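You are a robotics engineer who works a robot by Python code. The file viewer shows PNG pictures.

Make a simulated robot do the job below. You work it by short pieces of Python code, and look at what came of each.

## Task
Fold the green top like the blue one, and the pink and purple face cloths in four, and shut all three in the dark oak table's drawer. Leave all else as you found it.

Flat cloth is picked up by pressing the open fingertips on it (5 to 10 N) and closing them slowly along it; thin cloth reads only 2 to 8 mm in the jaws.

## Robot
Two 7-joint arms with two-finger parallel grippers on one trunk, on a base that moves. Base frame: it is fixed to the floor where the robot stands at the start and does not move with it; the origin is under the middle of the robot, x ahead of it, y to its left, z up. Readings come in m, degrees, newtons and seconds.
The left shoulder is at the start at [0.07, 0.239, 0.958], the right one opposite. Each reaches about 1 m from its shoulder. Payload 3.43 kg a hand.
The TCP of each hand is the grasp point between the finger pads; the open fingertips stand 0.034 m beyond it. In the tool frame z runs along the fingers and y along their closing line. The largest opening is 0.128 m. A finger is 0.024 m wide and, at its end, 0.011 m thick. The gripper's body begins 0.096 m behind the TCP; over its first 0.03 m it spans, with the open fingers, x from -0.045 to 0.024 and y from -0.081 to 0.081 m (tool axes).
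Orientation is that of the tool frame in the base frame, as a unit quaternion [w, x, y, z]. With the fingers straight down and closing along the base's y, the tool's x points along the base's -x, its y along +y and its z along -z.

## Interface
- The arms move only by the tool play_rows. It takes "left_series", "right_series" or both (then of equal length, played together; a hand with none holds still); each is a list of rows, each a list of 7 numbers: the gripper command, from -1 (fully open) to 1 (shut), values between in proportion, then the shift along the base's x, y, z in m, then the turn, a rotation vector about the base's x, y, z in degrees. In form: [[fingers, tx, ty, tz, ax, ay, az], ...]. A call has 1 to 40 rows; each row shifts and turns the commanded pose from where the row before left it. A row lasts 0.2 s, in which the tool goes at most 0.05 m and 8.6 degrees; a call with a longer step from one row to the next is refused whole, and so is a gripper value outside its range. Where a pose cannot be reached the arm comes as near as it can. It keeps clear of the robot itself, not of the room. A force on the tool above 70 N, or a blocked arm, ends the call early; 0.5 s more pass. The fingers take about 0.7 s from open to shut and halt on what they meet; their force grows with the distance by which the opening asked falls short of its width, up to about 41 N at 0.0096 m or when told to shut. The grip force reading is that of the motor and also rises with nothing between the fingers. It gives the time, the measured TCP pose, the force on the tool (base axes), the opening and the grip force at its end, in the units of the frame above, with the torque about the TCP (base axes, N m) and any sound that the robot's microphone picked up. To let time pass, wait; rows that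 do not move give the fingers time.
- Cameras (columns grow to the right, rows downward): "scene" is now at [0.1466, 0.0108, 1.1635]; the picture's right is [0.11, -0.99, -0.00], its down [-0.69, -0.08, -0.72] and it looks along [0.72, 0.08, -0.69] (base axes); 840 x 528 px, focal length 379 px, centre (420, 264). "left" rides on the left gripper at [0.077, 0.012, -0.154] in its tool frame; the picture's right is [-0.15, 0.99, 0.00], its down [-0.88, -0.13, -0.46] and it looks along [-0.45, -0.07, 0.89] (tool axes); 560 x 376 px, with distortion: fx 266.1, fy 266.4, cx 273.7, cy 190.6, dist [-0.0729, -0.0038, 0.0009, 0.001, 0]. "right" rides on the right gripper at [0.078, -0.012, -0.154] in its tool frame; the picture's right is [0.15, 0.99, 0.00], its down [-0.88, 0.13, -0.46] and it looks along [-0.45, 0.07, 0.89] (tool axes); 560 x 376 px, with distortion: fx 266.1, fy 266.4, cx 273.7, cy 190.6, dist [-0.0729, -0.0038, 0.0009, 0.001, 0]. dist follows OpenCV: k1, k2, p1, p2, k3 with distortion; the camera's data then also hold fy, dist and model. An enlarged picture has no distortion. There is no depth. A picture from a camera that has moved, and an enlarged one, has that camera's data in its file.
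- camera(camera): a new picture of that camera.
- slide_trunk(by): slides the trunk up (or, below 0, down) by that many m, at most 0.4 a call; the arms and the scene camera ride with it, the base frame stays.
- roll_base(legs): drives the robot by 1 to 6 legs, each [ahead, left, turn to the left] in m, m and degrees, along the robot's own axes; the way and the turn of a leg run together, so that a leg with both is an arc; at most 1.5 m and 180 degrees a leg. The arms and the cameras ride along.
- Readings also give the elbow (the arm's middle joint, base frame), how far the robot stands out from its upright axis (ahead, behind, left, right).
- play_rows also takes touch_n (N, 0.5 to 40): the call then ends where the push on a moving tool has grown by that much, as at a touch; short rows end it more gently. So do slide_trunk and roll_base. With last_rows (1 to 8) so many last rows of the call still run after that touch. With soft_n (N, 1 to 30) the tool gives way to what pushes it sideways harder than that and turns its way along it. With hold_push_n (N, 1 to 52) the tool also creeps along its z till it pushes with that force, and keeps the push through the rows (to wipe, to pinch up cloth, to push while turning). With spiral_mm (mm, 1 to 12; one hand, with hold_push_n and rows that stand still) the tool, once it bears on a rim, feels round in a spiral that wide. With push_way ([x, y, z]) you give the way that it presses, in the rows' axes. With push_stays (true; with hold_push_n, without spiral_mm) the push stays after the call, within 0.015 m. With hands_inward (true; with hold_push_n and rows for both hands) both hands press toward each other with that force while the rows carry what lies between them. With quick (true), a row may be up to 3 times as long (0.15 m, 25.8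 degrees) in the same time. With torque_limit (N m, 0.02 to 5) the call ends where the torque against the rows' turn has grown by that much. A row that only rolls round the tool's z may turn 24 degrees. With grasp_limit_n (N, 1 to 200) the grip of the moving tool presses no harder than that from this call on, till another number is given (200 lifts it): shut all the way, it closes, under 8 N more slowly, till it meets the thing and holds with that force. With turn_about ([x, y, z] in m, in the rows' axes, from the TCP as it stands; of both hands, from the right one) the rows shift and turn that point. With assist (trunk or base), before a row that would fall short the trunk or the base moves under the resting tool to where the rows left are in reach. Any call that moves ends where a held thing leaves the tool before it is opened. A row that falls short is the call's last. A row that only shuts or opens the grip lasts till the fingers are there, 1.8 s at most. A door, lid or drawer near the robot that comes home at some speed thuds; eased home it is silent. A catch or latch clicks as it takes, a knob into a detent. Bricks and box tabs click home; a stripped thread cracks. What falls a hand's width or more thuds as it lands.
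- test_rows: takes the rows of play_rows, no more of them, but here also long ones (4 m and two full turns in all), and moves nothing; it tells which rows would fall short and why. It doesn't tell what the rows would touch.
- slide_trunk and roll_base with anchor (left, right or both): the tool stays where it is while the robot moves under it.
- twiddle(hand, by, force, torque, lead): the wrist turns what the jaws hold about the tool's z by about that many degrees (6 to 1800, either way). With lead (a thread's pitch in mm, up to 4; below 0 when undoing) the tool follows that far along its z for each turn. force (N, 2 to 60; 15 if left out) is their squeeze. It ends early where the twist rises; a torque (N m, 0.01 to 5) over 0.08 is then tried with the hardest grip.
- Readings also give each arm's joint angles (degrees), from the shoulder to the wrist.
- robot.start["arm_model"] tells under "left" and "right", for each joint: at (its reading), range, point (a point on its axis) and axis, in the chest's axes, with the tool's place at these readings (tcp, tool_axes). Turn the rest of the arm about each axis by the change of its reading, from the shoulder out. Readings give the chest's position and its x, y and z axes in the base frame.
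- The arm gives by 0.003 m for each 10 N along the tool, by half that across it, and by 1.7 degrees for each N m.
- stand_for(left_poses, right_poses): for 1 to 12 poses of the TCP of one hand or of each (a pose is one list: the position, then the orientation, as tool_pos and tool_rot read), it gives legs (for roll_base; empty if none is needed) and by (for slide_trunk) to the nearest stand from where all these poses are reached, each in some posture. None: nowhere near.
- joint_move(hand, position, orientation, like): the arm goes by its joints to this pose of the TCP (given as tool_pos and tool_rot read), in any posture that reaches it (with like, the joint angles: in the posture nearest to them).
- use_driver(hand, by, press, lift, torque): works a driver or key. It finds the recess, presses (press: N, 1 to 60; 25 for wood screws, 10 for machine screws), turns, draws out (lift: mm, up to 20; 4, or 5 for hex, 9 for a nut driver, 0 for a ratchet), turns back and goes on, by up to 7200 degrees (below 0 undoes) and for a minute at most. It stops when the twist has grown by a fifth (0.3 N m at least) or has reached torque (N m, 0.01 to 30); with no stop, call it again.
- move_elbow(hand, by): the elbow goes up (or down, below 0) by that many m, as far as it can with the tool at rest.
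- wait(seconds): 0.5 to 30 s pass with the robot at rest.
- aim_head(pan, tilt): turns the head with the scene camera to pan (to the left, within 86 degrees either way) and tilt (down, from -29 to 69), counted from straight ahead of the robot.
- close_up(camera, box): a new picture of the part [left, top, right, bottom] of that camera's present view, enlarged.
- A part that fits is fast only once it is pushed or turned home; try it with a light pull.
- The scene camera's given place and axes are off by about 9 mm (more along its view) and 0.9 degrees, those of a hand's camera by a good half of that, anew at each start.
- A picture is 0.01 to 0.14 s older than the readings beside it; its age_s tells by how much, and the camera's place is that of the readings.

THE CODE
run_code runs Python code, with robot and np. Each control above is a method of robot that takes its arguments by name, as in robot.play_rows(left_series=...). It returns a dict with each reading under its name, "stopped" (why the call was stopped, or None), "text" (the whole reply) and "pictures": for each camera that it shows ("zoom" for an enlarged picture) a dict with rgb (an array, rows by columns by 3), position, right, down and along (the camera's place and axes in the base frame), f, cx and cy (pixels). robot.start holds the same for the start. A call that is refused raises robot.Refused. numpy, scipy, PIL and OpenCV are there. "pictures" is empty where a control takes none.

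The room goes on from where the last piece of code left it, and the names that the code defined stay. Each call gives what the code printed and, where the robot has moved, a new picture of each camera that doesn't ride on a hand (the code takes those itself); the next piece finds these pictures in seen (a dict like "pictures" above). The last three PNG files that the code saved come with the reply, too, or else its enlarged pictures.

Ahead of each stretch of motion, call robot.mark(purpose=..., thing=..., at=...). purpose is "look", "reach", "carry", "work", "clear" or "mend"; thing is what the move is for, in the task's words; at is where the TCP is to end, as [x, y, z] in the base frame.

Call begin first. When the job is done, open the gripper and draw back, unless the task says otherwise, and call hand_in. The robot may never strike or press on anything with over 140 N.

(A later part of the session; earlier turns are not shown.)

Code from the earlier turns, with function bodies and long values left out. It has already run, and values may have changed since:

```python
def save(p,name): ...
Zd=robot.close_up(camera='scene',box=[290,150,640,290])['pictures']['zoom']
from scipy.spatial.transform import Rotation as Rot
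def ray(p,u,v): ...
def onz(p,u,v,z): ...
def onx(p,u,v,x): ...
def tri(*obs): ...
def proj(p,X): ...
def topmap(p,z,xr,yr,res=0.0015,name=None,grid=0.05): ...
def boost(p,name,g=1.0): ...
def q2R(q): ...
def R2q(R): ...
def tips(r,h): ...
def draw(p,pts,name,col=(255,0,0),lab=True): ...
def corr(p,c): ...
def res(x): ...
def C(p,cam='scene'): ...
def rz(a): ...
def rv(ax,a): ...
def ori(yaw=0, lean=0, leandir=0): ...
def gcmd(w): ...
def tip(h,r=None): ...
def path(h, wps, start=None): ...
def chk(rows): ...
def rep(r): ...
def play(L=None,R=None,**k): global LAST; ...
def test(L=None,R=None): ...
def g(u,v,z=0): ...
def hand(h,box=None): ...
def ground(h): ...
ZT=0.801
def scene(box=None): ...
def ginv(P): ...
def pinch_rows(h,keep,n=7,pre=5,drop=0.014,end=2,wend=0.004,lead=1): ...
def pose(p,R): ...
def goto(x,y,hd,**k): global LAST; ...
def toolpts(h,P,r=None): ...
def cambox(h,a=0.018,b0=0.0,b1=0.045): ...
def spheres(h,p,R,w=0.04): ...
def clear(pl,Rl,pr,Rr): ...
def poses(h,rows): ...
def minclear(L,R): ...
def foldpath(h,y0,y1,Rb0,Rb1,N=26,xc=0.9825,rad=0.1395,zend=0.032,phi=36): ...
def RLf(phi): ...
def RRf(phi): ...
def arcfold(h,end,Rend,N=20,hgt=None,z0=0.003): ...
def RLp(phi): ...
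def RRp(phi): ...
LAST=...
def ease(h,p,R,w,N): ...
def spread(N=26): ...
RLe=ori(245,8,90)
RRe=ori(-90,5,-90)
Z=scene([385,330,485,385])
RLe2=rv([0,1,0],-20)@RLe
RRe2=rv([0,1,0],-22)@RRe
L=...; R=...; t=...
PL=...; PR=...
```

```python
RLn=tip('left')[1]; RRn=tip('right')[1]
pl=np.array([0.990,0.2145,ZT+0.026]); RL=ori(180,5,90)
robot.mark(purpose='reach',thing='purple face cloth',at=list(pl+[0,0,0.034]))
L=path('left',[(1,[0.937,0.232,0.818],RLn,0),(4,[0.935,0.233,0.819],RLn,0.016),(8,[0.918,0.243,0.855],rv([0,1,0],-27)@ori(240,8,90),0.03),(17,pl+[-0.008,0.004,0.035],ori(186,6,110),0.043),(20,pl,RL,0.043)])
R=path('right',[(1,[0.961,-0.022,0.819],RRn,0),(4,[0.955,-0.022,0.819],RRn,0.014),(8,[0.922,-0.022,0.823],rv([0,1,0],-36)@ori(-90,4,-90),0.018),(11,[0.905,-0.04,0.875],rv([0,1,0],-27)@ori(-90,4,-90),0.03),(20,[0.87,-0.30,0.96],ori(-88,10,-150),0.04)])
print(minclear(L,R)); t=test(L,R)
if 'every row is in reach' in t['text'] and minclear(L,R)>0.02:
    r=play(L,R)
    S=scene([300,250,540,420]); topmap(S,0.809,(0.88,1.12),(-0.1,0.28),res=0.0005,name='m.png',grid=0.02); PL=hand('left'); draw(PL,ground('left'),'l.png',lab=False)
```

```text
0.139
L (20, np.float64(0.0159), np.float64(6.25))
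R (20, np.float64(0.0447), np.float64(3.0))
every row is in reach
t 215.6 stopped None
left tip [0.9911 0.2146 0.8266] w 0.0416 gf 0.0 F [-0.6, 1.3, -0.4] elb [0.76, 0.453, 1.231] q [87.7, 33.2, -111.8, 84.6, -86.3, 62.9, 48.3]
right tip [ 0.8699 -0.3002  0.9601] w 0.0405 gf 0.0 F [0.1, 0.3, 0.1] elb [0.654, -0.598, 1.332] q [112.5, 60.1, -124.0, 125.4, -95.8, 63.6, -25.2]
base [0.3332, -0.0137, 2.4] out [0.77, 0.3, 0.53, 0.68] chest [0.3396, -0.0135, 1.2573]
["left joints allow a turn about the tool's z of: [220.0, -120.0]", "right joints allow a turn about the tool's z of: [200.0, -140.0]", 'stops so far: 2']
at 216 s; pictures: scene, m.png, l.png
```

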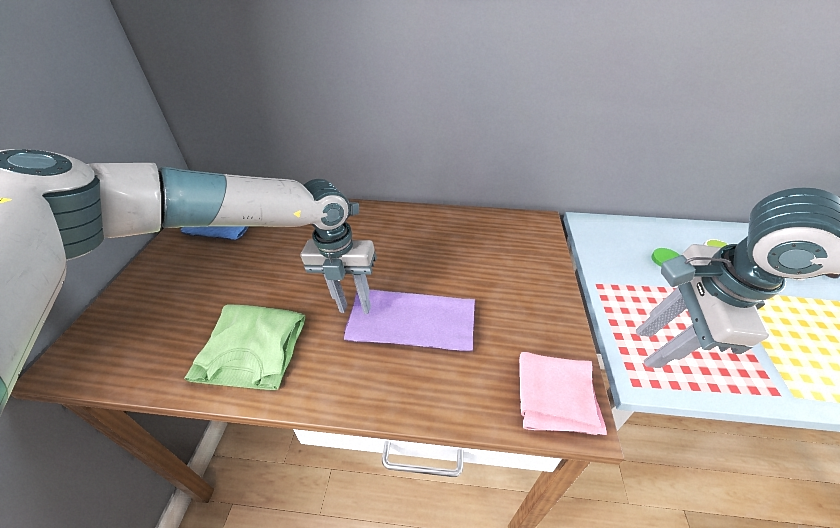

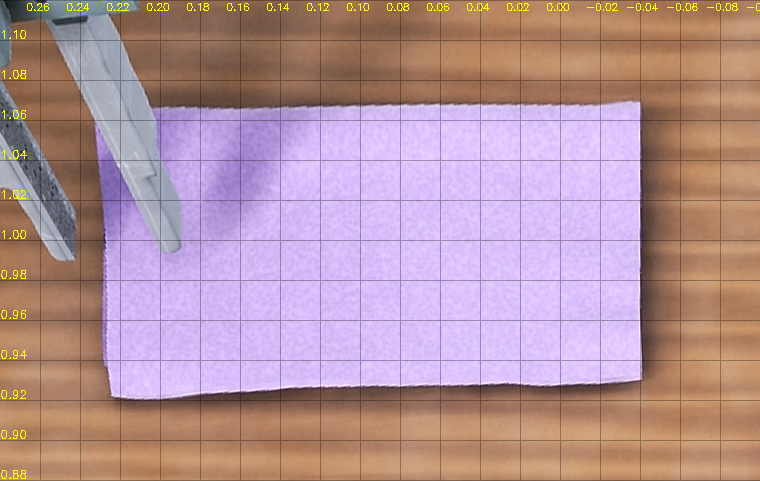

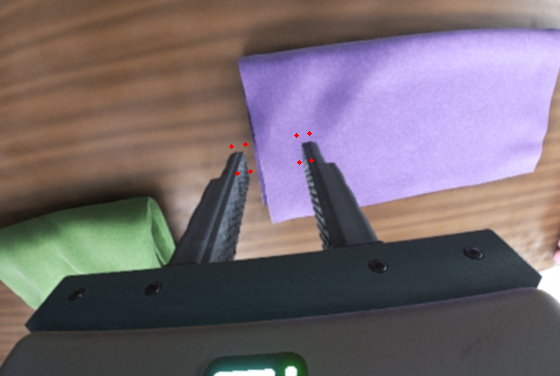

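```python
L=pinch_rows('left',1,drop=0.015,wend=0.008); L[0][1]=-0.003
robot.mark(purpose='reach',thing='purple face cloth',at=[0.988,0.198,0.84])
r=play(L,None,hold_push_n=7)
PL=hand('left',[150,30,410,240]); save(PL,'l.png')
S=scene([310,270,500,370]); save(S,'s.png')
```

```text
t 219.0 stopped None
left tip [0.9891 0.1979 0.8068] w 0.0084 gf 30.7 F [0.6, 4.1, 7.9] elb [0.767, 0.44, 1.218] q [85.8, 31.2, -111.9, 84.0, -88.3, 61.5, 50.5]
right tip [ 0.8696 -0.3002  0.9602] w 0.0405 gf 0.0 F [0.2, 0.2, 0.3] elb [0.654, -0.598, 1.331] q [112.4, 60.0, -124.0, 125.3, -95.8, 63.6, -25.3]
base [0.3332, -0.0137, 2.4] out [0.76, 0.3, 0.52, 0.68] chest [0.3387, -0.0136, 1.2574]
["left joints allow a turn about the tool's z of: [220.0, -120.0]", 'stops so far: 2']
at 219 s; pictures: scene, l.png, s.png
```

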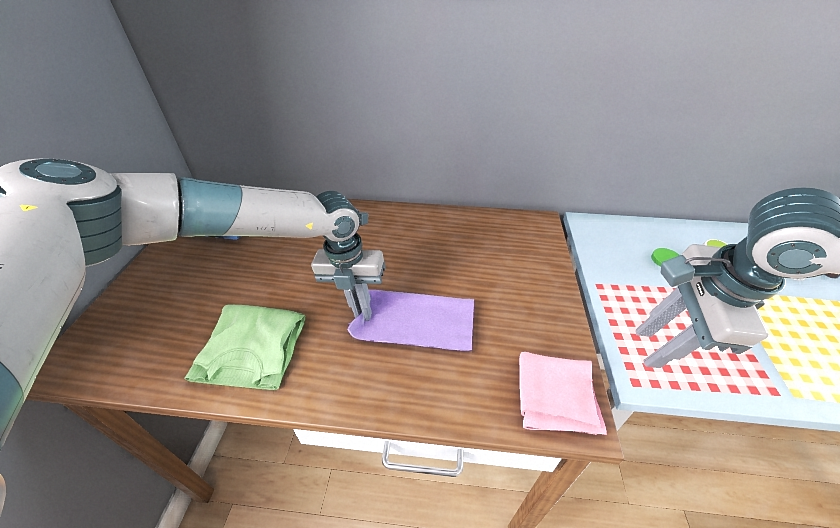

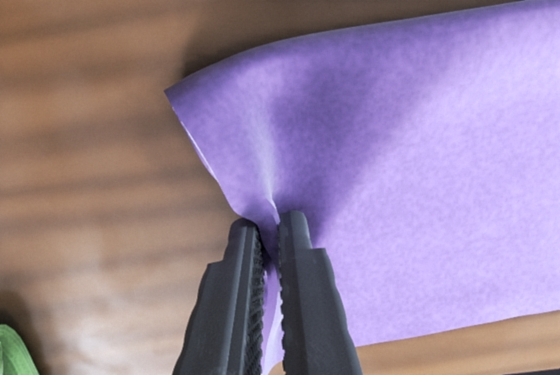

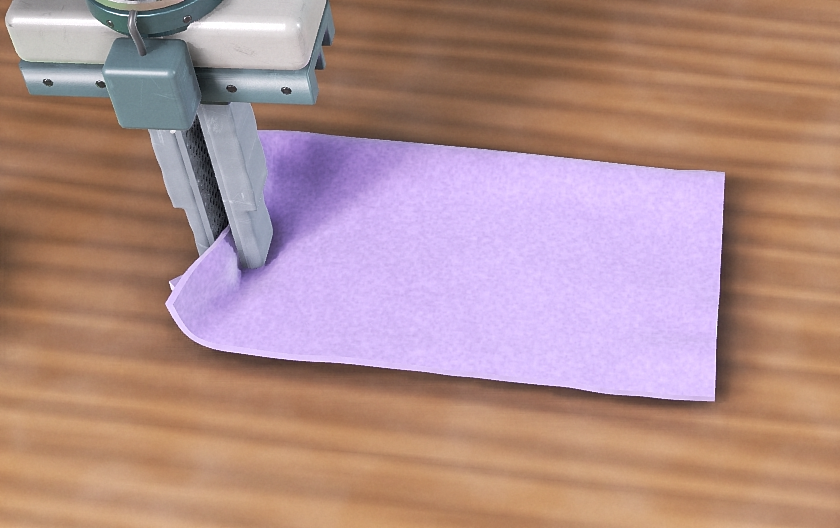

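```python
print(onz(S,715,400,0.809),onz(S,724,172,0.809))
for phi in (40,35,30,25):
    L=arcfold('left',[0.991,0.003,ZT+0.026],ori(180,phi,-90),N=20,hgt=0.084)
    t=robot.test_rows(left_series=L); print(phi,t['text'][:160])
    if 'every row is in reach' in t['text']: break
print(chk(L),minclear(L,None)); PHI=phi
robot.mark(purpose='work',thing='purple face cloth',at=[0.991,-0.018,0.853])
if 'every row is in reach' in t['text'] and minclear(L,None)>0.03:
    r=play(L,None)
    PL=hand('left'); save(PL,'l.png')
    S=scene([360,260,540,380]); save(S,'s.png')
```

```text
[ 0.9304 -0.0392  0.809 ] [ 1.0688 -0.0383  0.809 ]
40 every row is in reach
(20, np.float64(0.0207), np.float64(2.8)) 0.097
t 224.4 stopped None
left tip [0.9903 0.0019 0.8243] w 0.0068 gf 24.9 F [1.0, 0.2, 0.0] elb [0.782, 0.066, 1.169] q [79.6, -20.9, -122.9, 37.1, -93.8, 98.2, 58.0]
right tip [ 0.87   -0.3006  0.96  ] w 0.0405 gf 0.1 F [0.4, 0.0, -0.1] elb [0.655, -0.597, 1.332] q [112.6, 59.9, -124.0, 125.5, -95.7, 63.7, -25.0]
base [0.3332, -0.0137, 2.4] out [0.75, 0.3, 0.31, 0.68] chest [0.3396, -0.0156, 1.2568]
["left joints allow a turn about the tool's z of: [220.0, -110.0]", 'stops so far: 2']
at 224 s; pictures: scene, l.png, s.png
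```

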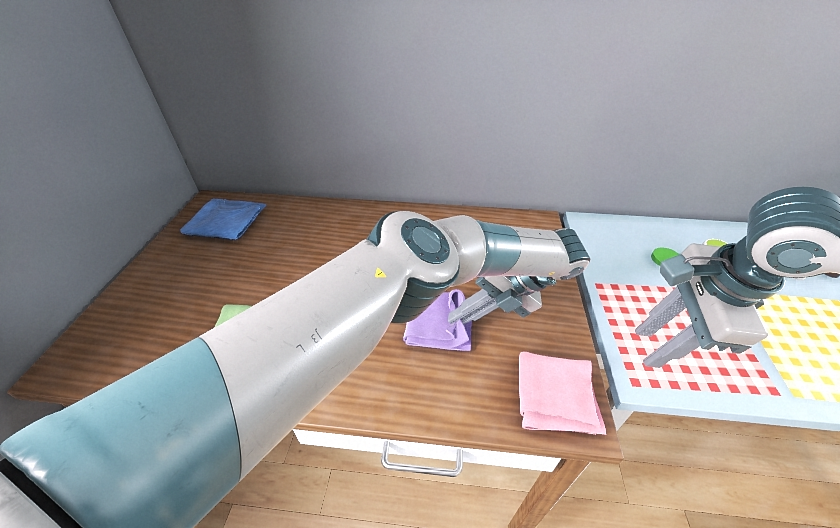

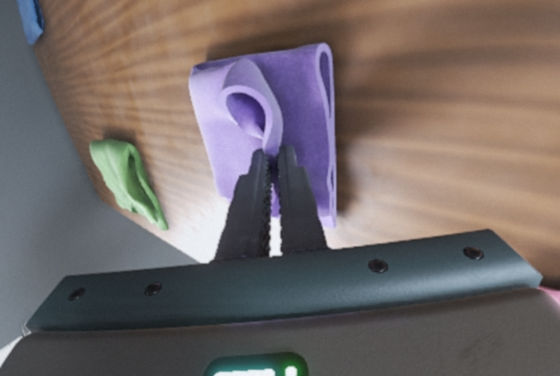

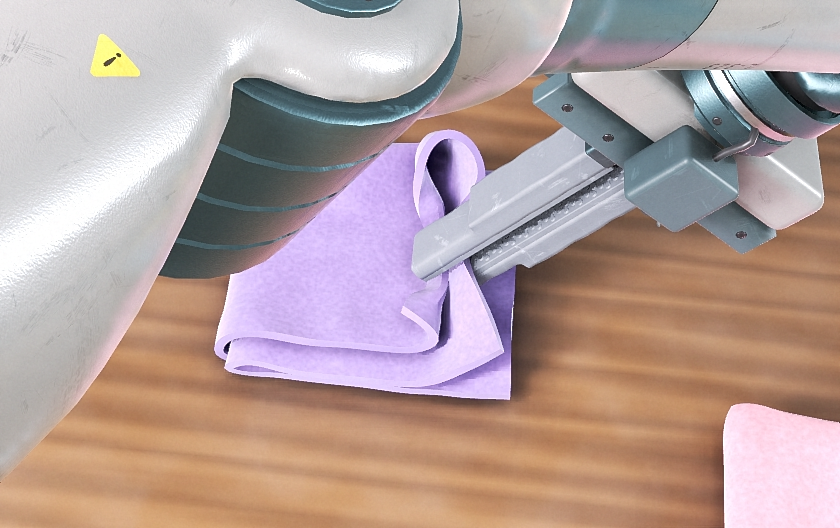

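```python
L=path('left',[(1,[0.990,-0.001,0.825],ori(180,39,-90),0),(4,[0.989,-0.007,0.826],ori(180,37,-90),0.018),(9,[0.983,-0.046,0.828],ori(180,26,-90),0.022),(13,[0.975,-0.045,0.89],ori(170,14,-90),0.035),(22,[0.93,0.25,0.97],ori(120,0,0),0.045)])
print(minclear(L,None)); t=test(L,None)
robot.mark(purpose='clear',thing='purple face cloth',at=[0.93,0.25,1.0])
if 'every row is in reach' in t['text'] and chk(L)[1]<0.05:
    r=play(L,None)
    S=scene([360,260,540,380]); save(S,'s.png')
```

```text
0.084
L (22, np.float64(0.0553), np.float64(5.76))
every row is in reach
at 224 s; pictures: scene
```

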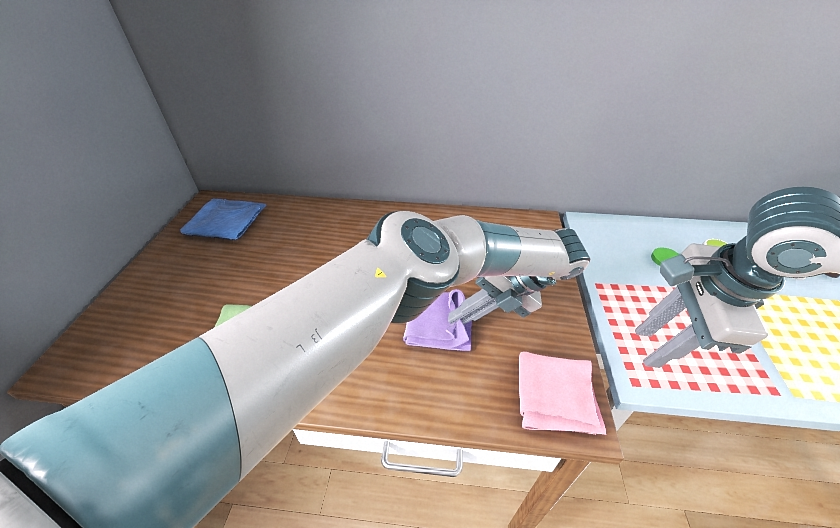

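```python
L=path('left',[(1,[0.990,-0.001,0.825],ori(180,39,-90),0),(4,[0.989,-0.007,0.826],ori(180,37,-90),0.018),(9,[0.983,-0.046,0.828],ori(180,26,-90),0.022),(13,[0.975,-0.045,0.89],ori(170,14,-90),0.035),(24,[0.95,0.25,0.97],ori(115,0,0),0.045)])
t=test(L,None)
robot.mark(purpose='clear',thing='purple face cloth',at=[0.95,0.25,1.0])
if 'every row is in reach' in t['text'] and chk(L)[1]<0.05:
    r=play(L,None)
    S=scene([360,260,540,380]); save(S,'s.png')
    topmap(S,0.814,(0.88,1.12),(-0.1,0.16),res=0.0005,name='m.png',grid=0.02);
```

```text
L (24, np.float64(0.0459), np.float64(5.15))
every row is in reach
t 229.8 stopped None
left tip [0.9493 0.2509 0.9704] w 0.044 gf 0.1 F [1.1, 1.0, -0.1] elb [0.724, 0.503, 1.295] q [97.4, 41.5, -103.5, 99.0, -85.9, 80.5, -10.7]
right tip [ 0.87   -0.3002  0.9603] w 0.0405 gf 0.2 F [0.2, 0.3, 0.0] elb [0.654, -0.598, 1.332] q [112.4, 60.0, -124.1, 125.3, -95.9, 63.5, -25.2]
base [0.3332, -0.0137, 2.4] out [0.7, 0.3, 0.58, 0.68] chest [0.3393, -0.0135, 1.2585]
["left joints allow a turn about the tool's z of: [160.0, -180.0]", 'stops so far: 2']
at 230 s; pictures: scene, s.png, m.png
```

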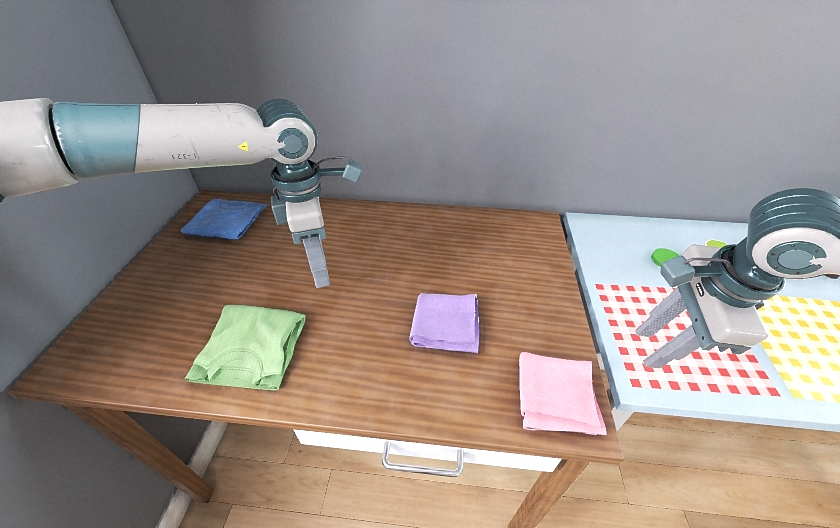

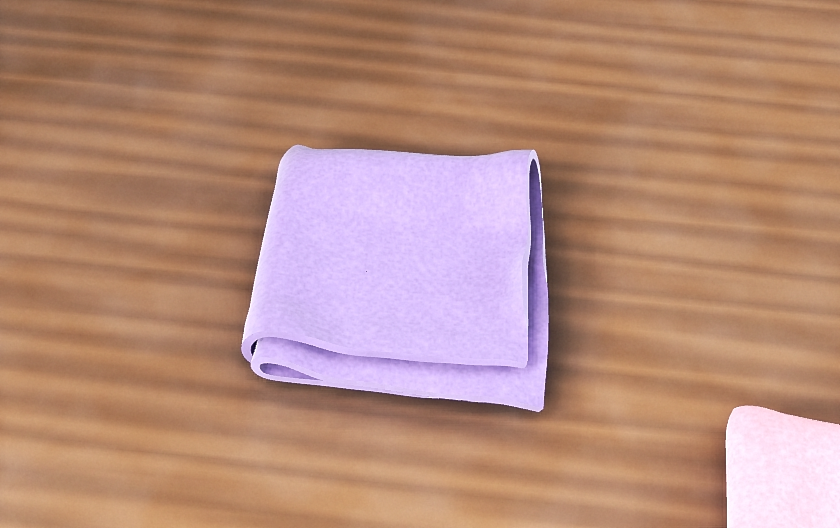

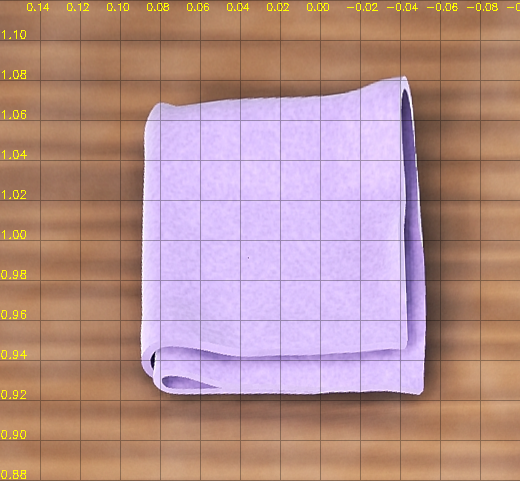

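```python
ZD2=scene([280,410,580,500]); save(ZD2,'d.png')
ZD3=scene([370,425,480,490]); save(ZD3,'d3.png')
PR=hand('right'); save(PR,'r.png')
```

```text
at 230 s; pictures: d.png, d3.png, r.png
```

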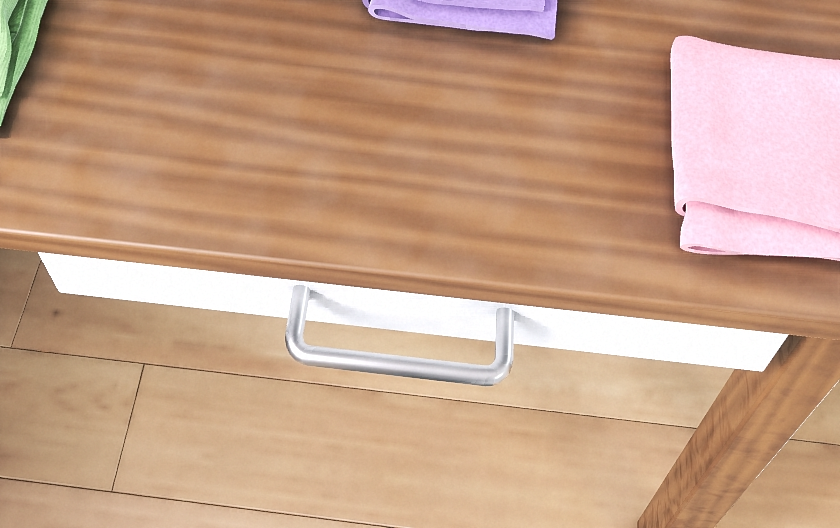

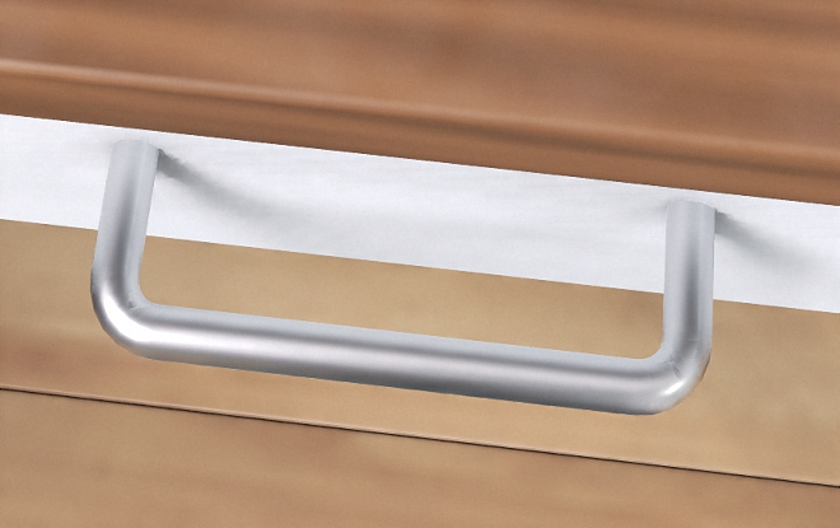

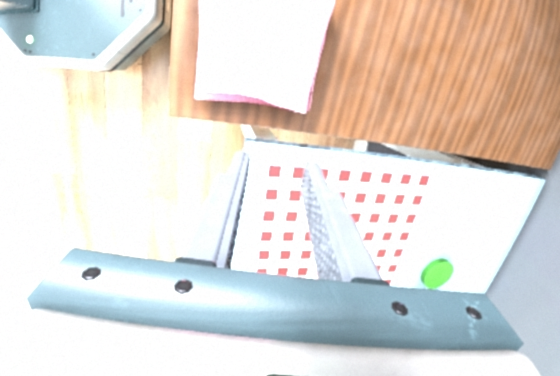

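```python
Zdc=C(Zd)
print('postL',tri((Zdc,270,249),(ZD3,135,150)))
print('postR',tri((Zdc,439,256),(ZD3,691,212)))
print('cornerL',tri((Zdc,267,279),(ZD3,110,325)))
print('cornerR',tri((Zdc,439,287),(ZD3,686,393)))
print('BL',tri((Zdc,66,293),(ZD2,60,292)))
print('BR',tri((Zdc,646,318),(ZD2,763,371)))
print('edge',onz(ZD2,0,234,0.798),onz(ZD2,840,318,0.798))
print('top of front',onx(Zdc,42,189,0.755),onx(Zdc,682,213,0.775))
```

```text
postL (array([0.7685, 0.1071, 0.7094]), [0.0005, 0.0005])
postR (array([ 0.7729, -0.0334,  0.7091]), [0.0001, 0.0001])
cornerL (array([0.727 , 0.1044, 0.7102]), [0.0001, 0.0001])
cornerR (array([ 0.7314, -0.034 ,  0.7092]), [0.0008, 0.0008])
BL (array([0.7629, 0.2915, 0.6523]), [0.0004, 0.0004])
BR (array([ 0.7797, -0.2178,  0.651 ]), [0.0007, 0.0007])
edge [0.7425 0.29   0.798 ] [ 0.7631 -0.2272  0.798 ]
top of front [0.755  0.2875 0.7653] [ 0.775  -0.2162  0.762 ]
at 230 s; pictures: none, as the robot has not moved
```

```python
def emu(h,stand,pl_,dz=0):
    bx,by,bh=LAST['robot x, y, heading']; Q=rz(bh-stand[2])
    p,R=tip(h); T=p-R[:,2]*0.034; rows=[]
    for p2,R2 in pl_:
        R2=Q@R2; p2=Q@(np.array(p2)-[stand[0],stand[1],dz])+[bx,by,0]; T2=p2-R2[:,2]*0.034
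        rows.append([0]+[float(a) for a in T2-T]+[float(a) for a in np.degrees(Rot.from_matrix(R2@R.T).as_rotvec())]); T,R=T2,R2
    return robot.test_rows(**{h+'_series':rows})['text'][:230]
DA=1.9; du=rz(DA)@np.array([1.,0,0]); HB=np.array([0.727,0.035,0.7095])
def hpose(d,lean,yaw=-90,dy=0):
    R=ori(yaw+DA,lean,180+DA); return (HB+[0,dy,0]-du*d+R[:,2]*0.022,R)
for st in [(0.22,0.03,12),(0.17,0.03,10),(0.12,0.03,10),(0.12,0.03,2)]:
    for l2 in (30,10):
        pl_=[(np.array([0.68,0.0,0.86]),hpose(0,30)[1]),hpose(0,30)]+[hpose(d,30+(l2-30)*min(1,d/0.2)) for d in (0.1,0.2,0.25,0.3,0.35)]
        print(st,l2,emu('right',st,pl_))
```

```text
(0.22, 0.03, 12) 30 right hand would fall short: row 7 (row 7: joint 3, 6 at its end (1 is at the shoulder); short by 0.037 m and 0.0 degrees; another posture of the arm reaches the last pose; with assist the robot looks for a place from which the ro
(0.22, 0.03, 12) 10 every row is in reach
(0.17, 0.03, 10) 30 every row is in reach
(0.17, 0.03, 10) 10 every row is in reach
(0.12, 0.03, 10) 30 every row is in reach
(0.12, 0.03, 10) 10 every row is in reach
(0.12, 0.03, 2) 30 every row is in reach
(0.12, 0.03, 2) 10 every row is in reach
at 230 s; pictures: scene
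```

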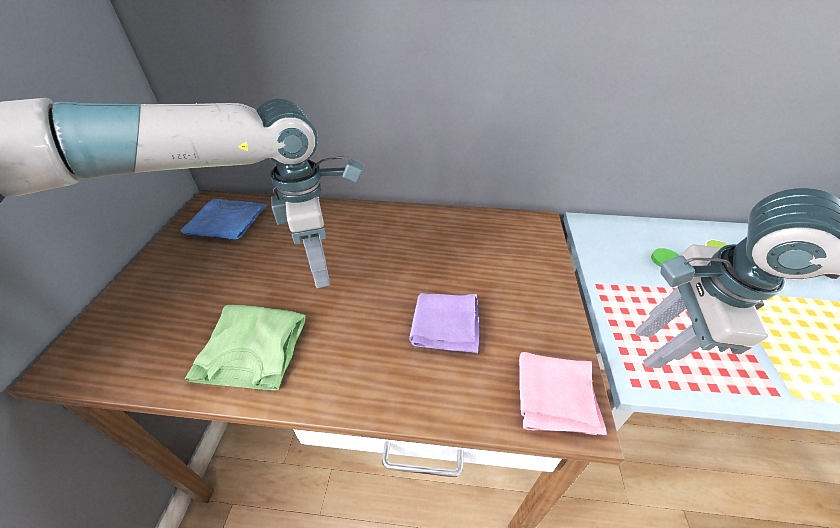

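```python
for st in [(0.20,-0.01,10),(0.21,-0.01,13)]:
    print(st)
    pl_=[(np.array([0.68,0.0,0.86]),hpose(0,30)[1]),hpose(0,30)]+[hpose(d,30) for d in (0.1,0.2,0.25,0.3,0.35)]
    print('pull',emu('right',st,pl_))
    Rg=rv([0,1,0],-8)@ori(-90,14,-90); Lg=rv([0,1,0],-8)@ori(90,12,90)
    print('greenR',emu('right',st,[([0.83,0.345,0.9],Rg),([0.84,0.345,0.805],Rg),([0.85,0.3,1.0],Rg),([0.7,0.11,0.95],Rg),([0.65,0.11,0.8],Rg),([0.52,0.11,0.69],Rg)]))
    print('greenL',emu('left',st,[([0.83,0.48,0.9],Lg),([0.84,0.48,0.805],Lg),([0.85,0.44,1.0],Lg),([0.7,0.25,0.95],Lg),([0.65,0.25,0.8],Lg),([0.52,0.25,0.69],Lg)]))
    Rp=ori(-90,8,180)
    print('purple',emu('right',st,[([0.93,0.0,0.9],Rp),([0.96,0.0,0.805],Rp),([0.9,0.0,1.0],Rp),([0.7,-0.12,0.9],Rp),([0.52,-0.12,0.69],Rp)]))
```

```text
(0.2, -0.01, 10)
pull every row is in reach
greenR right hand would fall short: row 1, 2, 3, 4 (row 1: the arm would meet the other arm; short by 0.085 m and 2.0 degrees; another posture of the arm reaches the last pose; with assist the robot looks for a place from which the rows 
greenL every row is in reach
purple every row is in reach
(0.21, -0.01, 13)
pull every row is in reach
greenR right hand would fall short: row 1, 2, 3 (row 1: the arm would meet the other arm; short by 0.054 m and 1.0 degrees; another posture of the arm reaches the last pose; with assist the robot looks for a place from which the rows are
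greenL every row is in reach
purple every row is in reach
at 230 s; pictures: scene
```

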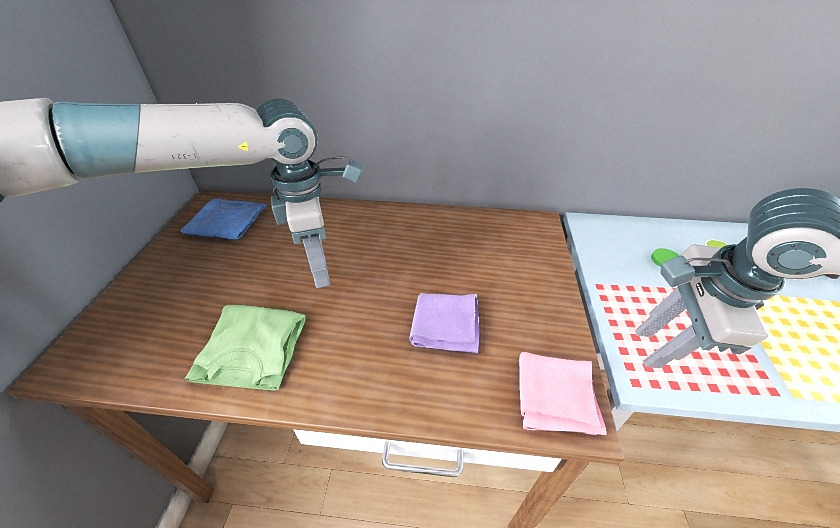

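```python
ph,Rh=hpose(0,35)
robot.mark(purpose='reach',thing="drawer",at=list(ph-Rh[:,2]*0.034))
r=goto(0.21,-0.01,12)
R=path('right',[(7,[0.69,-0.04,0.865],ori(-87,25,185),0.036),(13,ph-Rh[:,2]*0.055,Rh,0.034)])
print(minclear(None,R)); t=test(None,R)
if 'every row is in reach' in t['text'] and chk(R)[1]<0.05:
    r=play(None,R)
    PR=hand('right'); draw(PR,np.array([HB,HB+[0,0.069,0],HB-[0,0.069,0],ph]),'r.png')
```

```text
t 232.0 stopped None
left tip [0.7737 0.3552 0.9702] w 0.044 gf 0.1 F [0.7, 1.8, -0.1] elb [0.51, 0.5649, 1.295] q [97.3, 41.5, -103.4, 99.1, -86.0, 80.7, -10.4]
right tip [ 0.7888 -0.2011  0.9601] w 0.0405 gf 0.0 F [0.2, 0.1, 0.2] elb [0.626, -0.531, 1.332] q [112.3, 60.0, -124.1, 125.3, -95.9, 63.5, -25.2]
base [0.2095, -0.0079, 12.0] out [0.69, 0.3, 0.58, 0.68] chest [0.2173, -0.008, 1.2588]
['stops so far: 2']
0.26
R (13, np.float64(0.0386), np.float64(2.71))
every row is in reach
t 235.7 stopped None
left tip [0.7736 0.3566 0.9699] w 0.044 gf 0.0 F [0.7, 0.8, 0.1] elb [0.51, 0.5649, 1.295] q [97.3, 41.5, -103.4, 99.1, -86.0, 80.7, -10.4]
right tip [0.7076 0.0344 0.7369] w 0.0343 gf 0.0 F [0.3, 0.2, -0.8] elb [0.736, -0.203, 1.119] q [73.6, 11.4, -128.2, 119.2, -152.7, 90.5, 47.6]
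base [0.2095, -0.0079, 12.0] out [0.69, 0.3, 0.58, 0.38] chest [0.2172, -0.0062, 1.2581]
["right joints allow a turn about the tool's z of: [150.0, -240.0]", 'stops so far: 2']
at 236 s; pictures: scene, r.png
```

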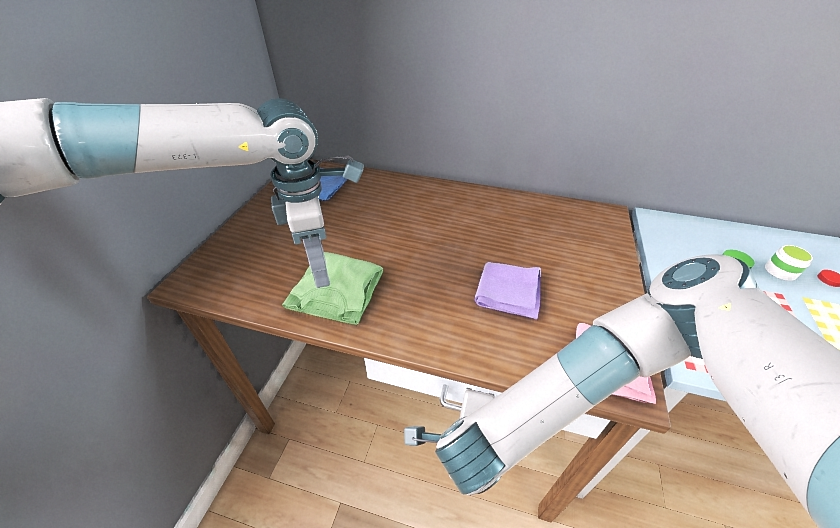

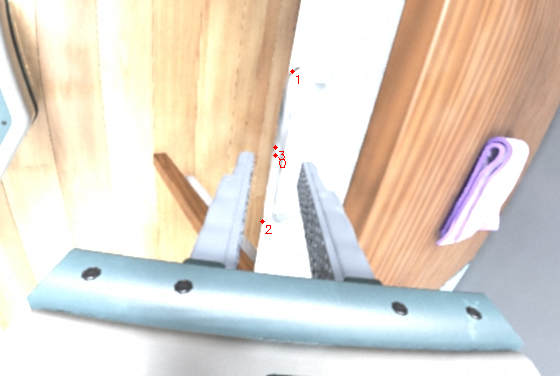

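```python
PR=hand('right',[220,50,380,240])
a=np.asarray(PR['rgb']).astype(float)/255; q=dict(PR); q['rgb']=(a**5*255).astype(np.uint8)
draw(q,np.array([HB,[0.727,0.1044,0.7102],[0.7314,-0.034,0.7092],[0.7685,0.1071,0.7094],[0.7729,-0.0334,0.7091]]),'r.png')
Z=scene([425,365,505,425]); draw(Z,np.array([HB,[0.727,0.1044,0.7102],[0.7685,0.1071,0.7094]]),'s.png')
```

```text
at 236 s; pictures: r.png, s.png
```

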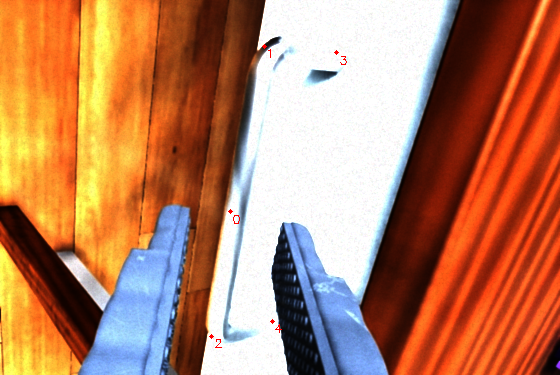

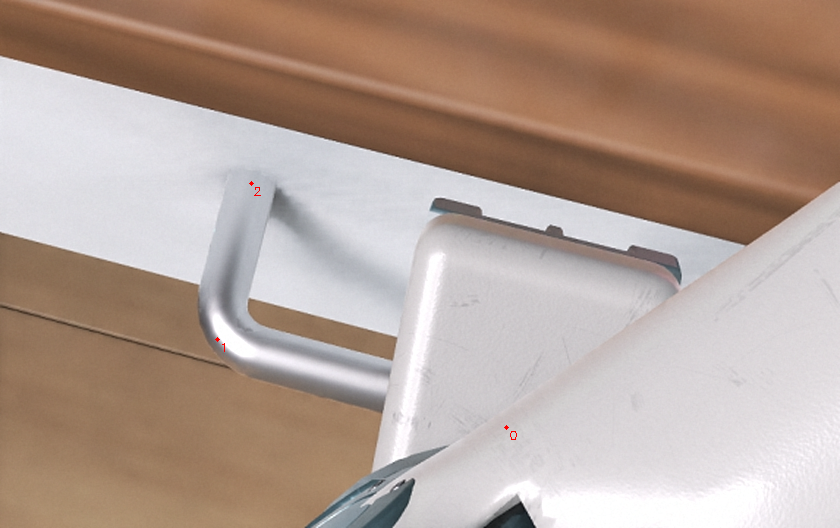

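```python
HB=np.array([0.7295,0.035,0.711]); ph,Rh=hpose(0,35)
robot.mark(purpose='reach',thing="drawer",at=list(ph-Rh[:,2]*0.034))
R=path('right',[(4,ph,Rh,0.034),(5,ph,Rh,0.034),(6,ph,Rh,0.02),(7,ph,Rh,0.0),(8,ph,Rh,0.0)])
r=play(None,R)
if r['stopped'] is None and 0.006<r['right_gripper_width']<0.016:
    robot.mark(purpose='work',thing="drawer",at=list(ph-Rh[:,2]*0.034-du*0.2))
    st=[0.004,0.009,0.014]+[0.018]*8+[0.014,0.01,0.005]
    R=[[1,float(-du[0]*s),float(-du[1]*s),0,0,0,0] for s in st]
    r=play(None,R,soft_n=8)
    PR=hand('right'); save(PR,'r.png')
```

```text
t 238.1 stopped None
left tip [0.7736 0.3566 0.9698] w 0.044 gf 0.1 F [0.6, 0.6, -0.2] elb [0.51, 0.5649, 1.295] q [97.3, 41.5, -103.4, 99.1, -86.1, 80.7, -10.4]
right tip [0.7424 0.0351 0.6929] w 0.0117 gf 41.4 F [0.8, 1.3, -0.4] elb [0.731, -0.21, 1.105] q [71.6, 12.2, -129.7, 110.0, -155.2, 82.2, 44.8]
base [0.2095, -0.0079, 12.0] out [0.69, 0.3, 0.58, 0.38] chest [0.2173, -0.0061, 1.2588]
["right joints allow a turn about the tool's z of: [140.0, -230.0]", 'stops so far: 2']
t 241.4 stopped None
left tip [0.7735 0.3568 0.9698] w 0.044 gf 0.2 F [0.8, 0.8, 0.3] elb [0.51, 0.5649, 1.295] q [97.3, 41.4, -103.4, 99.0, -86.0, 80.7, -10.4]
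right tip [0.5429 0.0293 0.6929] w 0.0117 gf 40.9 F [3.3, 4.6, 0.3] elb [0.662, -0.152, 0.997] q [55.3, 2.4, -132.4, 123.1, -161.5, 110.8, 57.6]
base [0.2095, -0.0079, 12.0] out [0.7, 0.3, 0.58, 0.32] chest [0.2167, -0.0055, 1.2588]
["right joints allow a turn about the tool's z of: [120.0, -250.0]", 'stops so far: 2']
at 241 s; pictures: scene, r.png
```

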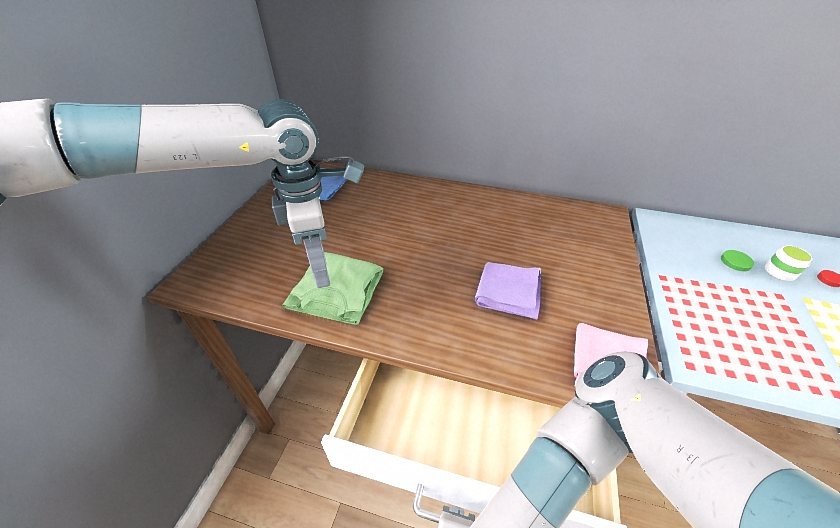

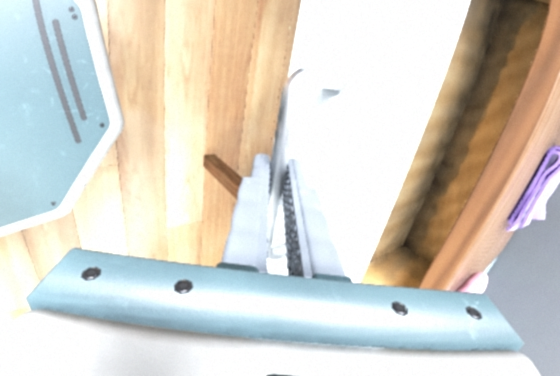

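```python
a=np.asarray(PR['rgb']).astype(float)/255
Z=hand('right',[350,0,560,300]); save(Z,'r.png')
print(onz(PR,405,243,0.66),onz(PR,497,0,0.66))
S=scene([300,340,640,528]); save(S,'s.png')
print(onz(S,*proj(S,onz(C(seen['scene']),323,437,0.765))[0],0.765))
R=path('right',[(i,*hpose(0.2+0.0125*i,35-1.3*i),0) for i in range(1,11)]); print(np.array(R)[:2]); test(None,R);
```

```text
[ 0.9853 -0.2009  0.66  ] [0.9263 0.2629 0.66  ]
[0.5744 0.2882 0.765 ]
[[ 1.     -0.0128 -0.001   0.0003  0.0492  1.5554 -0.0257]
 [ 1.     -0.0123 -0.0004  0.0001 -0.0431  1.2993  0.    ]]
R (10, np.float64(0.0129), np.float64(1.56))
every row is in reach
at 241 s; pictures: scene, r.png, s.png
```

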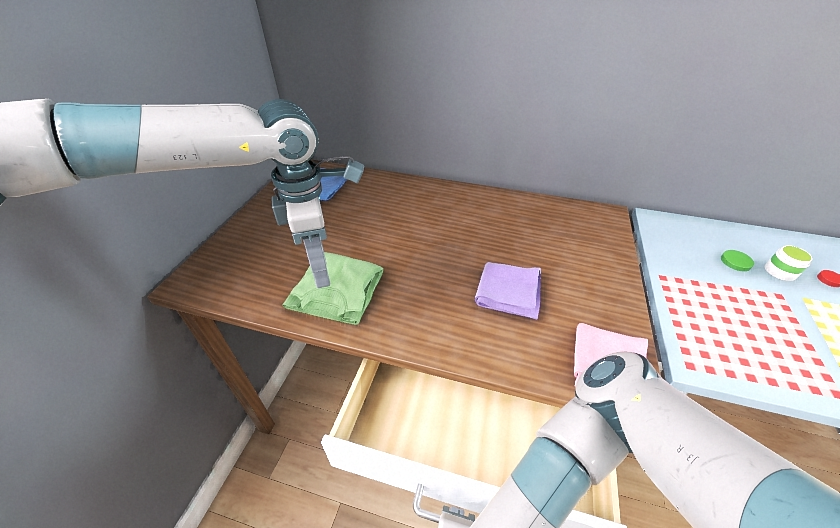

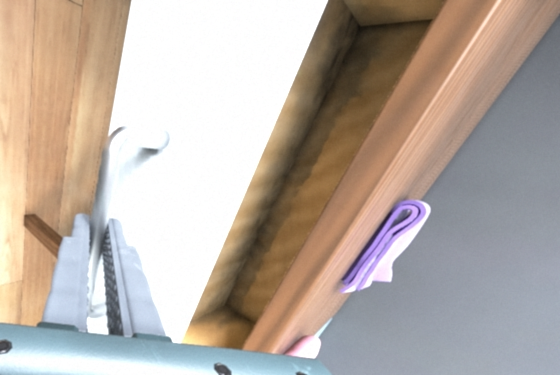

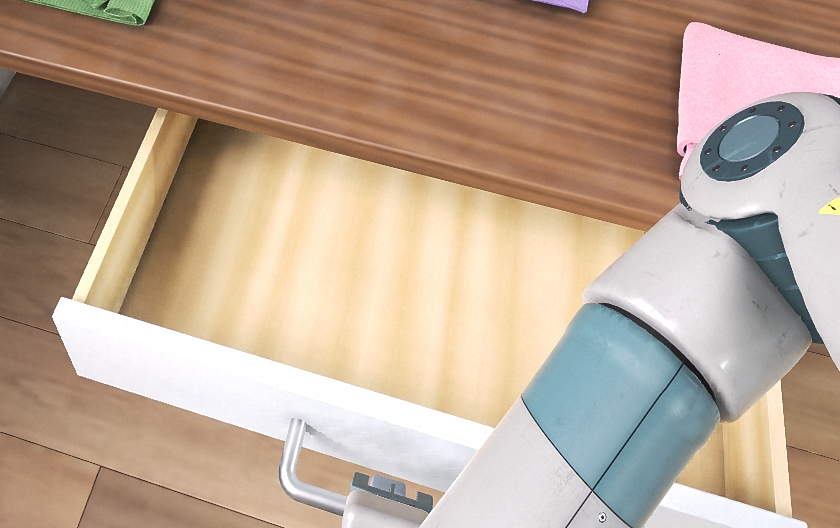

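```python
robot.mark(purpose='work',thing="drawer",at=[0.44,0.026,0.722])
p0,R0_=tip('right'); b0=p0-R0_[:,2]*0.022; ay=rz(DA)@np.array([0,1.,0]); w=[]
for i in range(1,10):
    Ri=rv(ay,1.1*i)@R0_; w.append((i,b0-du*0.01*i+Ri[:,2]*0.022,Ri,0))
R=path('right',w); t=test(None,R)
r=play(None,R,touch_n=12)
```

```text
R (9, np.float64(0.0098), np.float64(1.1))
every row is in reach
t 245.5 stopped None
left tip [0.7735 0.3569 0.9698] w 0.044 gf 0.0 F [0.7, 1.0, 1.0] elb [0.51, 0.5649, 1.295] q [97.3, 41.4, -103.4, 99.0, -86.0, 80.7, -10.4]
right tip [0.45   0.0266 0.6918] w 0.0117 gf 41.2 F [3.2, 4.9, 0.1] elb [0.637, -0.11, 0.983] q [52.7, -3.8, -135.0, 127.1, -153.7, 110.6, 66.8]
base [0.2095, -0.0079, 12.0] out [0.7, 0.3, 0.58, 0.3] chest [0.2165, -0.0053, 1.2586]
["right joints allow a turn about the tool's z of: [120.0, -250.0]", 'stops so far: 2']
at 245 s; pictures: scene
```

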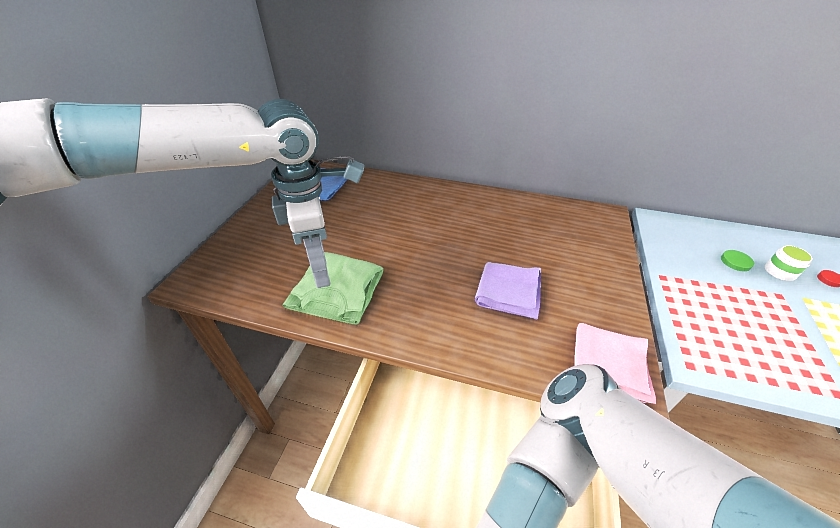

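```python
p0,R0_=tip('right')
RR=ori(0,15,90); pr=np.array([0.870,-0.147,ZT+0.04])
robot.mark(purpose='reach',thing='pink face cloth',at=list(pr-RR[:,2]*0.034))
R=path('right',[(3,p0,R0_,0.034),(7,p0-R0_[:,2]*0.07,R0_,0.036),(11,[0.45,0.0,0.845],ori(-78,17,180),0.045),(22,pr+[-0.03,0.005,0.045],ori(-8,13,100),0.054),(26,pr,RR,0.054)])
print(minclear(None,R)); t=test(None,R)
if 'every row is in reach' in t['text'] and chk(R)[1]<0.05 and chk(R)[2]<8.5:
    r=play(None,R)
    PR=hand('right'); draw(PR,tips(LAST,'right')-[0,0,0.024],'r.png',lab=False)
    S=scene([270,330,660,528]); save(S,'s.png')
```

```text
0.285
R (26, np.float64(0.051), np.float64(6.74))
right hand would fall short: row 8, 9, 10, 11, 12, 13, 14, 15, 16, 17, 18, 19, 20, 21, 22, 23, 24, 25, 26 (row 8: the arm would meet the robot's body; short by 0.012 m and 2.0 degrees; another posture of the arm reaches the last pose; with assist the robot looks for a place from which the rows are in reach)
at 245 s; pictures: scene
```

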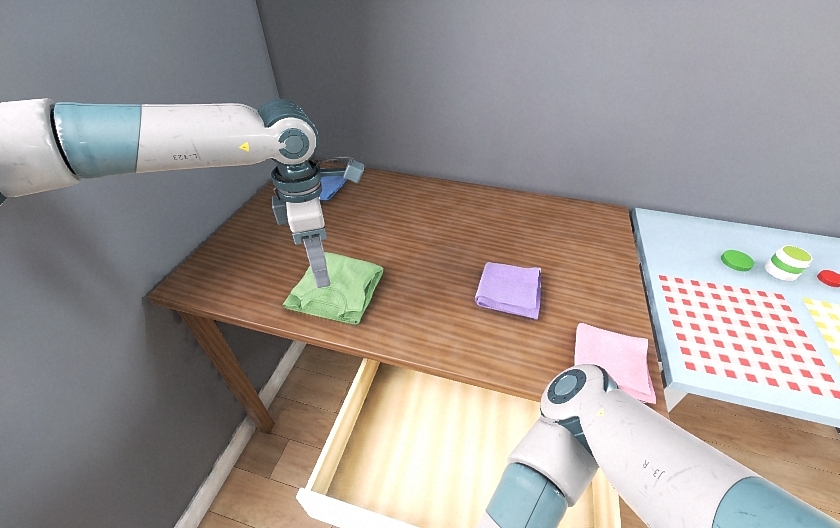

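```python
for lean in (8,3,-3):
    R=path('right',[(3,p0,R0_,0.032),(6,p0-R0_[:,2]*0.04,ori(-88,21,182),0.032),(10,[0.437,0.022,0.79],ori(-86,lean,182),0.034),(13,[0.50,0.0,0.84],ori(-76,lean-2,170),0.04),(25,pr+[-0.03,0.005,0.045],ori(-8,13,100),0.054),(29,pr,RR,0.054)])
    t=test(None,R)
    if 'every row is in reach' in t['text']: break
if 'every row is in reach' in t['text'] and chk(R)[1]<0.05 and chk(R)[2]<8.5:
    r=play(None,R)
    PR=hand('right'); draw(PR,tips(LAST,'right')-[0,0,0.024],'r.png',lab=False)
    S=scene([270,330,660,528]); save(S,'s.png')
```

```text
R (29, np.float64(0.038), np.float64(5.8))
right hand would fall short: row 8, 9, 10, 11, 12 (row 8: the arm would meet the robot's body; short by 0.004 m and 1.0 degrees; another posture of the arm reaches the last pose; with assist the robot looks for a place from which the rows are in reach)
R (29, np.float64(0.0377), np.float64(5.76))
every row is in reach
t 252.5 stopped None
left tip [0.7736 0.3559 0.9703] w 0.044 gf 0.1 F [0.6, 1.5, -0.5] elb [0.509, 0.566, 1.296] q [97.3, 41.5, -103.4, 99.2, -86.1, 80.6, -10.3]
right tip [ 0.8695 -0.1494  0.8399] w 0.0546 gf 0.1 F [-0.1, -1.0, -0.1] elb [0.743, -0.346, 1.268] q [93.8, 31.7, -121.4, 93.0, -93.0, 75.4, -105.8]
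base [0.2095, -0.0079, 12.0] out [0.69, 0.3, 0.58, 0.53] chest [0.2177, -0.007, 1.2592]
["right joints allow a turn about the tool's z of: [280.0, -60.0]", 'stops so far: 2']
at 252 s; pictures: scene, r.png, s.png
```

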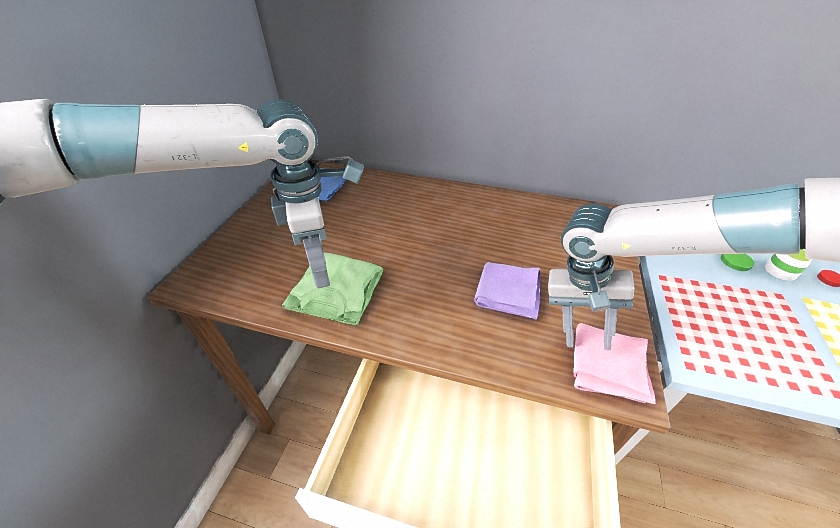

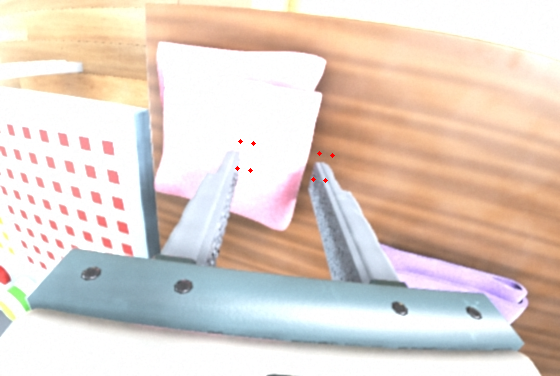

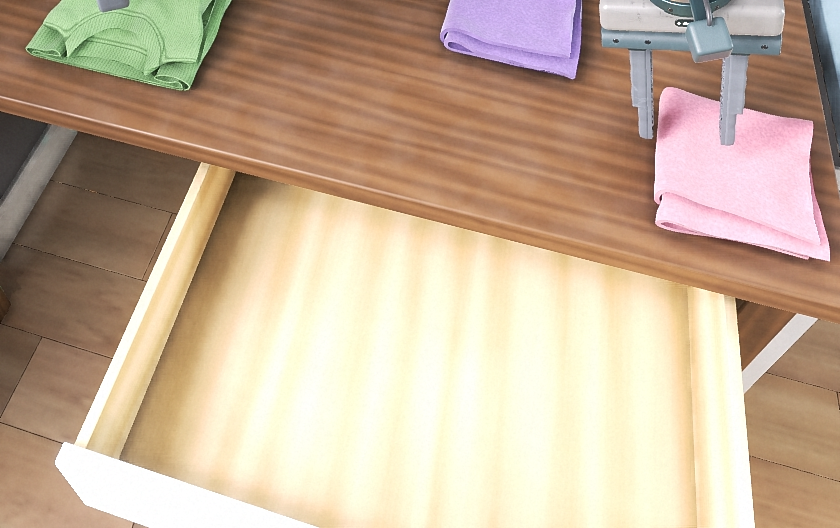

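```python
def dv(P): return (rz(-DA)@(np.array(P)-[0.7295,0.036,0]))[1]
for z in (0.65,0.66,0.67,0.68):
    print(z,[round(dv(onz(S,*uv,z)),4) for uv in[(236,172),(120,455),(687,286),(697,527)]])
for z in (0.74,0.75,0.76):
    print(z,[round(dv(onz(S,*uv,z)),4) for uv in[(209,165),(86,447),(200,163),(74,443),(735,297),(754,527)]])
print(onz(S,64,443,0.765),onz(S,318,527,0.765))
topmap(S,0.665,(0.45,0.9),(-0.28,0.34),res=0.0008,name='m.png');
```

```text
0.65 [np.float64(0.2436), np.float64(0.2441), np.float64(-0.244), np.float64(-0.244)]
0.66 [np.float64(0.2407), np.float64(0.2412), np.float64(-0.2409), np.float64(-0.2409)]
0.67 [np.float64(0.2379), np.float64(0.2384), np.float64(-0.2378), np.float64(-0.2378)]
0.68 [np.float64(0.235), np.float64(0.2355), np.float64(-0.2346), np.float64(-0.2346)]
0.74 [np.float64(0.2472), np.float64(0.2468), np.float64(0.2569), np.float64(0.2573), np.float64(-0.2569), np.float64(-0.2566)]
0.75 [np.float64(0.2439), np.float64(0.2435), np.float64(0.2535), np.float64(0.2539), np.float64(-0.2532), np.float64(-0.2529)]
0.76 [np.float64(0.2407), np.float64(0.2403), np.float64(0.2501), np.float64(0.2505), np.float64(-0.2495), np.float64(-0.2492)]
[0.4889 0.2843 0.765 ] [0.4964 0.0823 0.765 ]
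at 252 s; pictures: m.png
```

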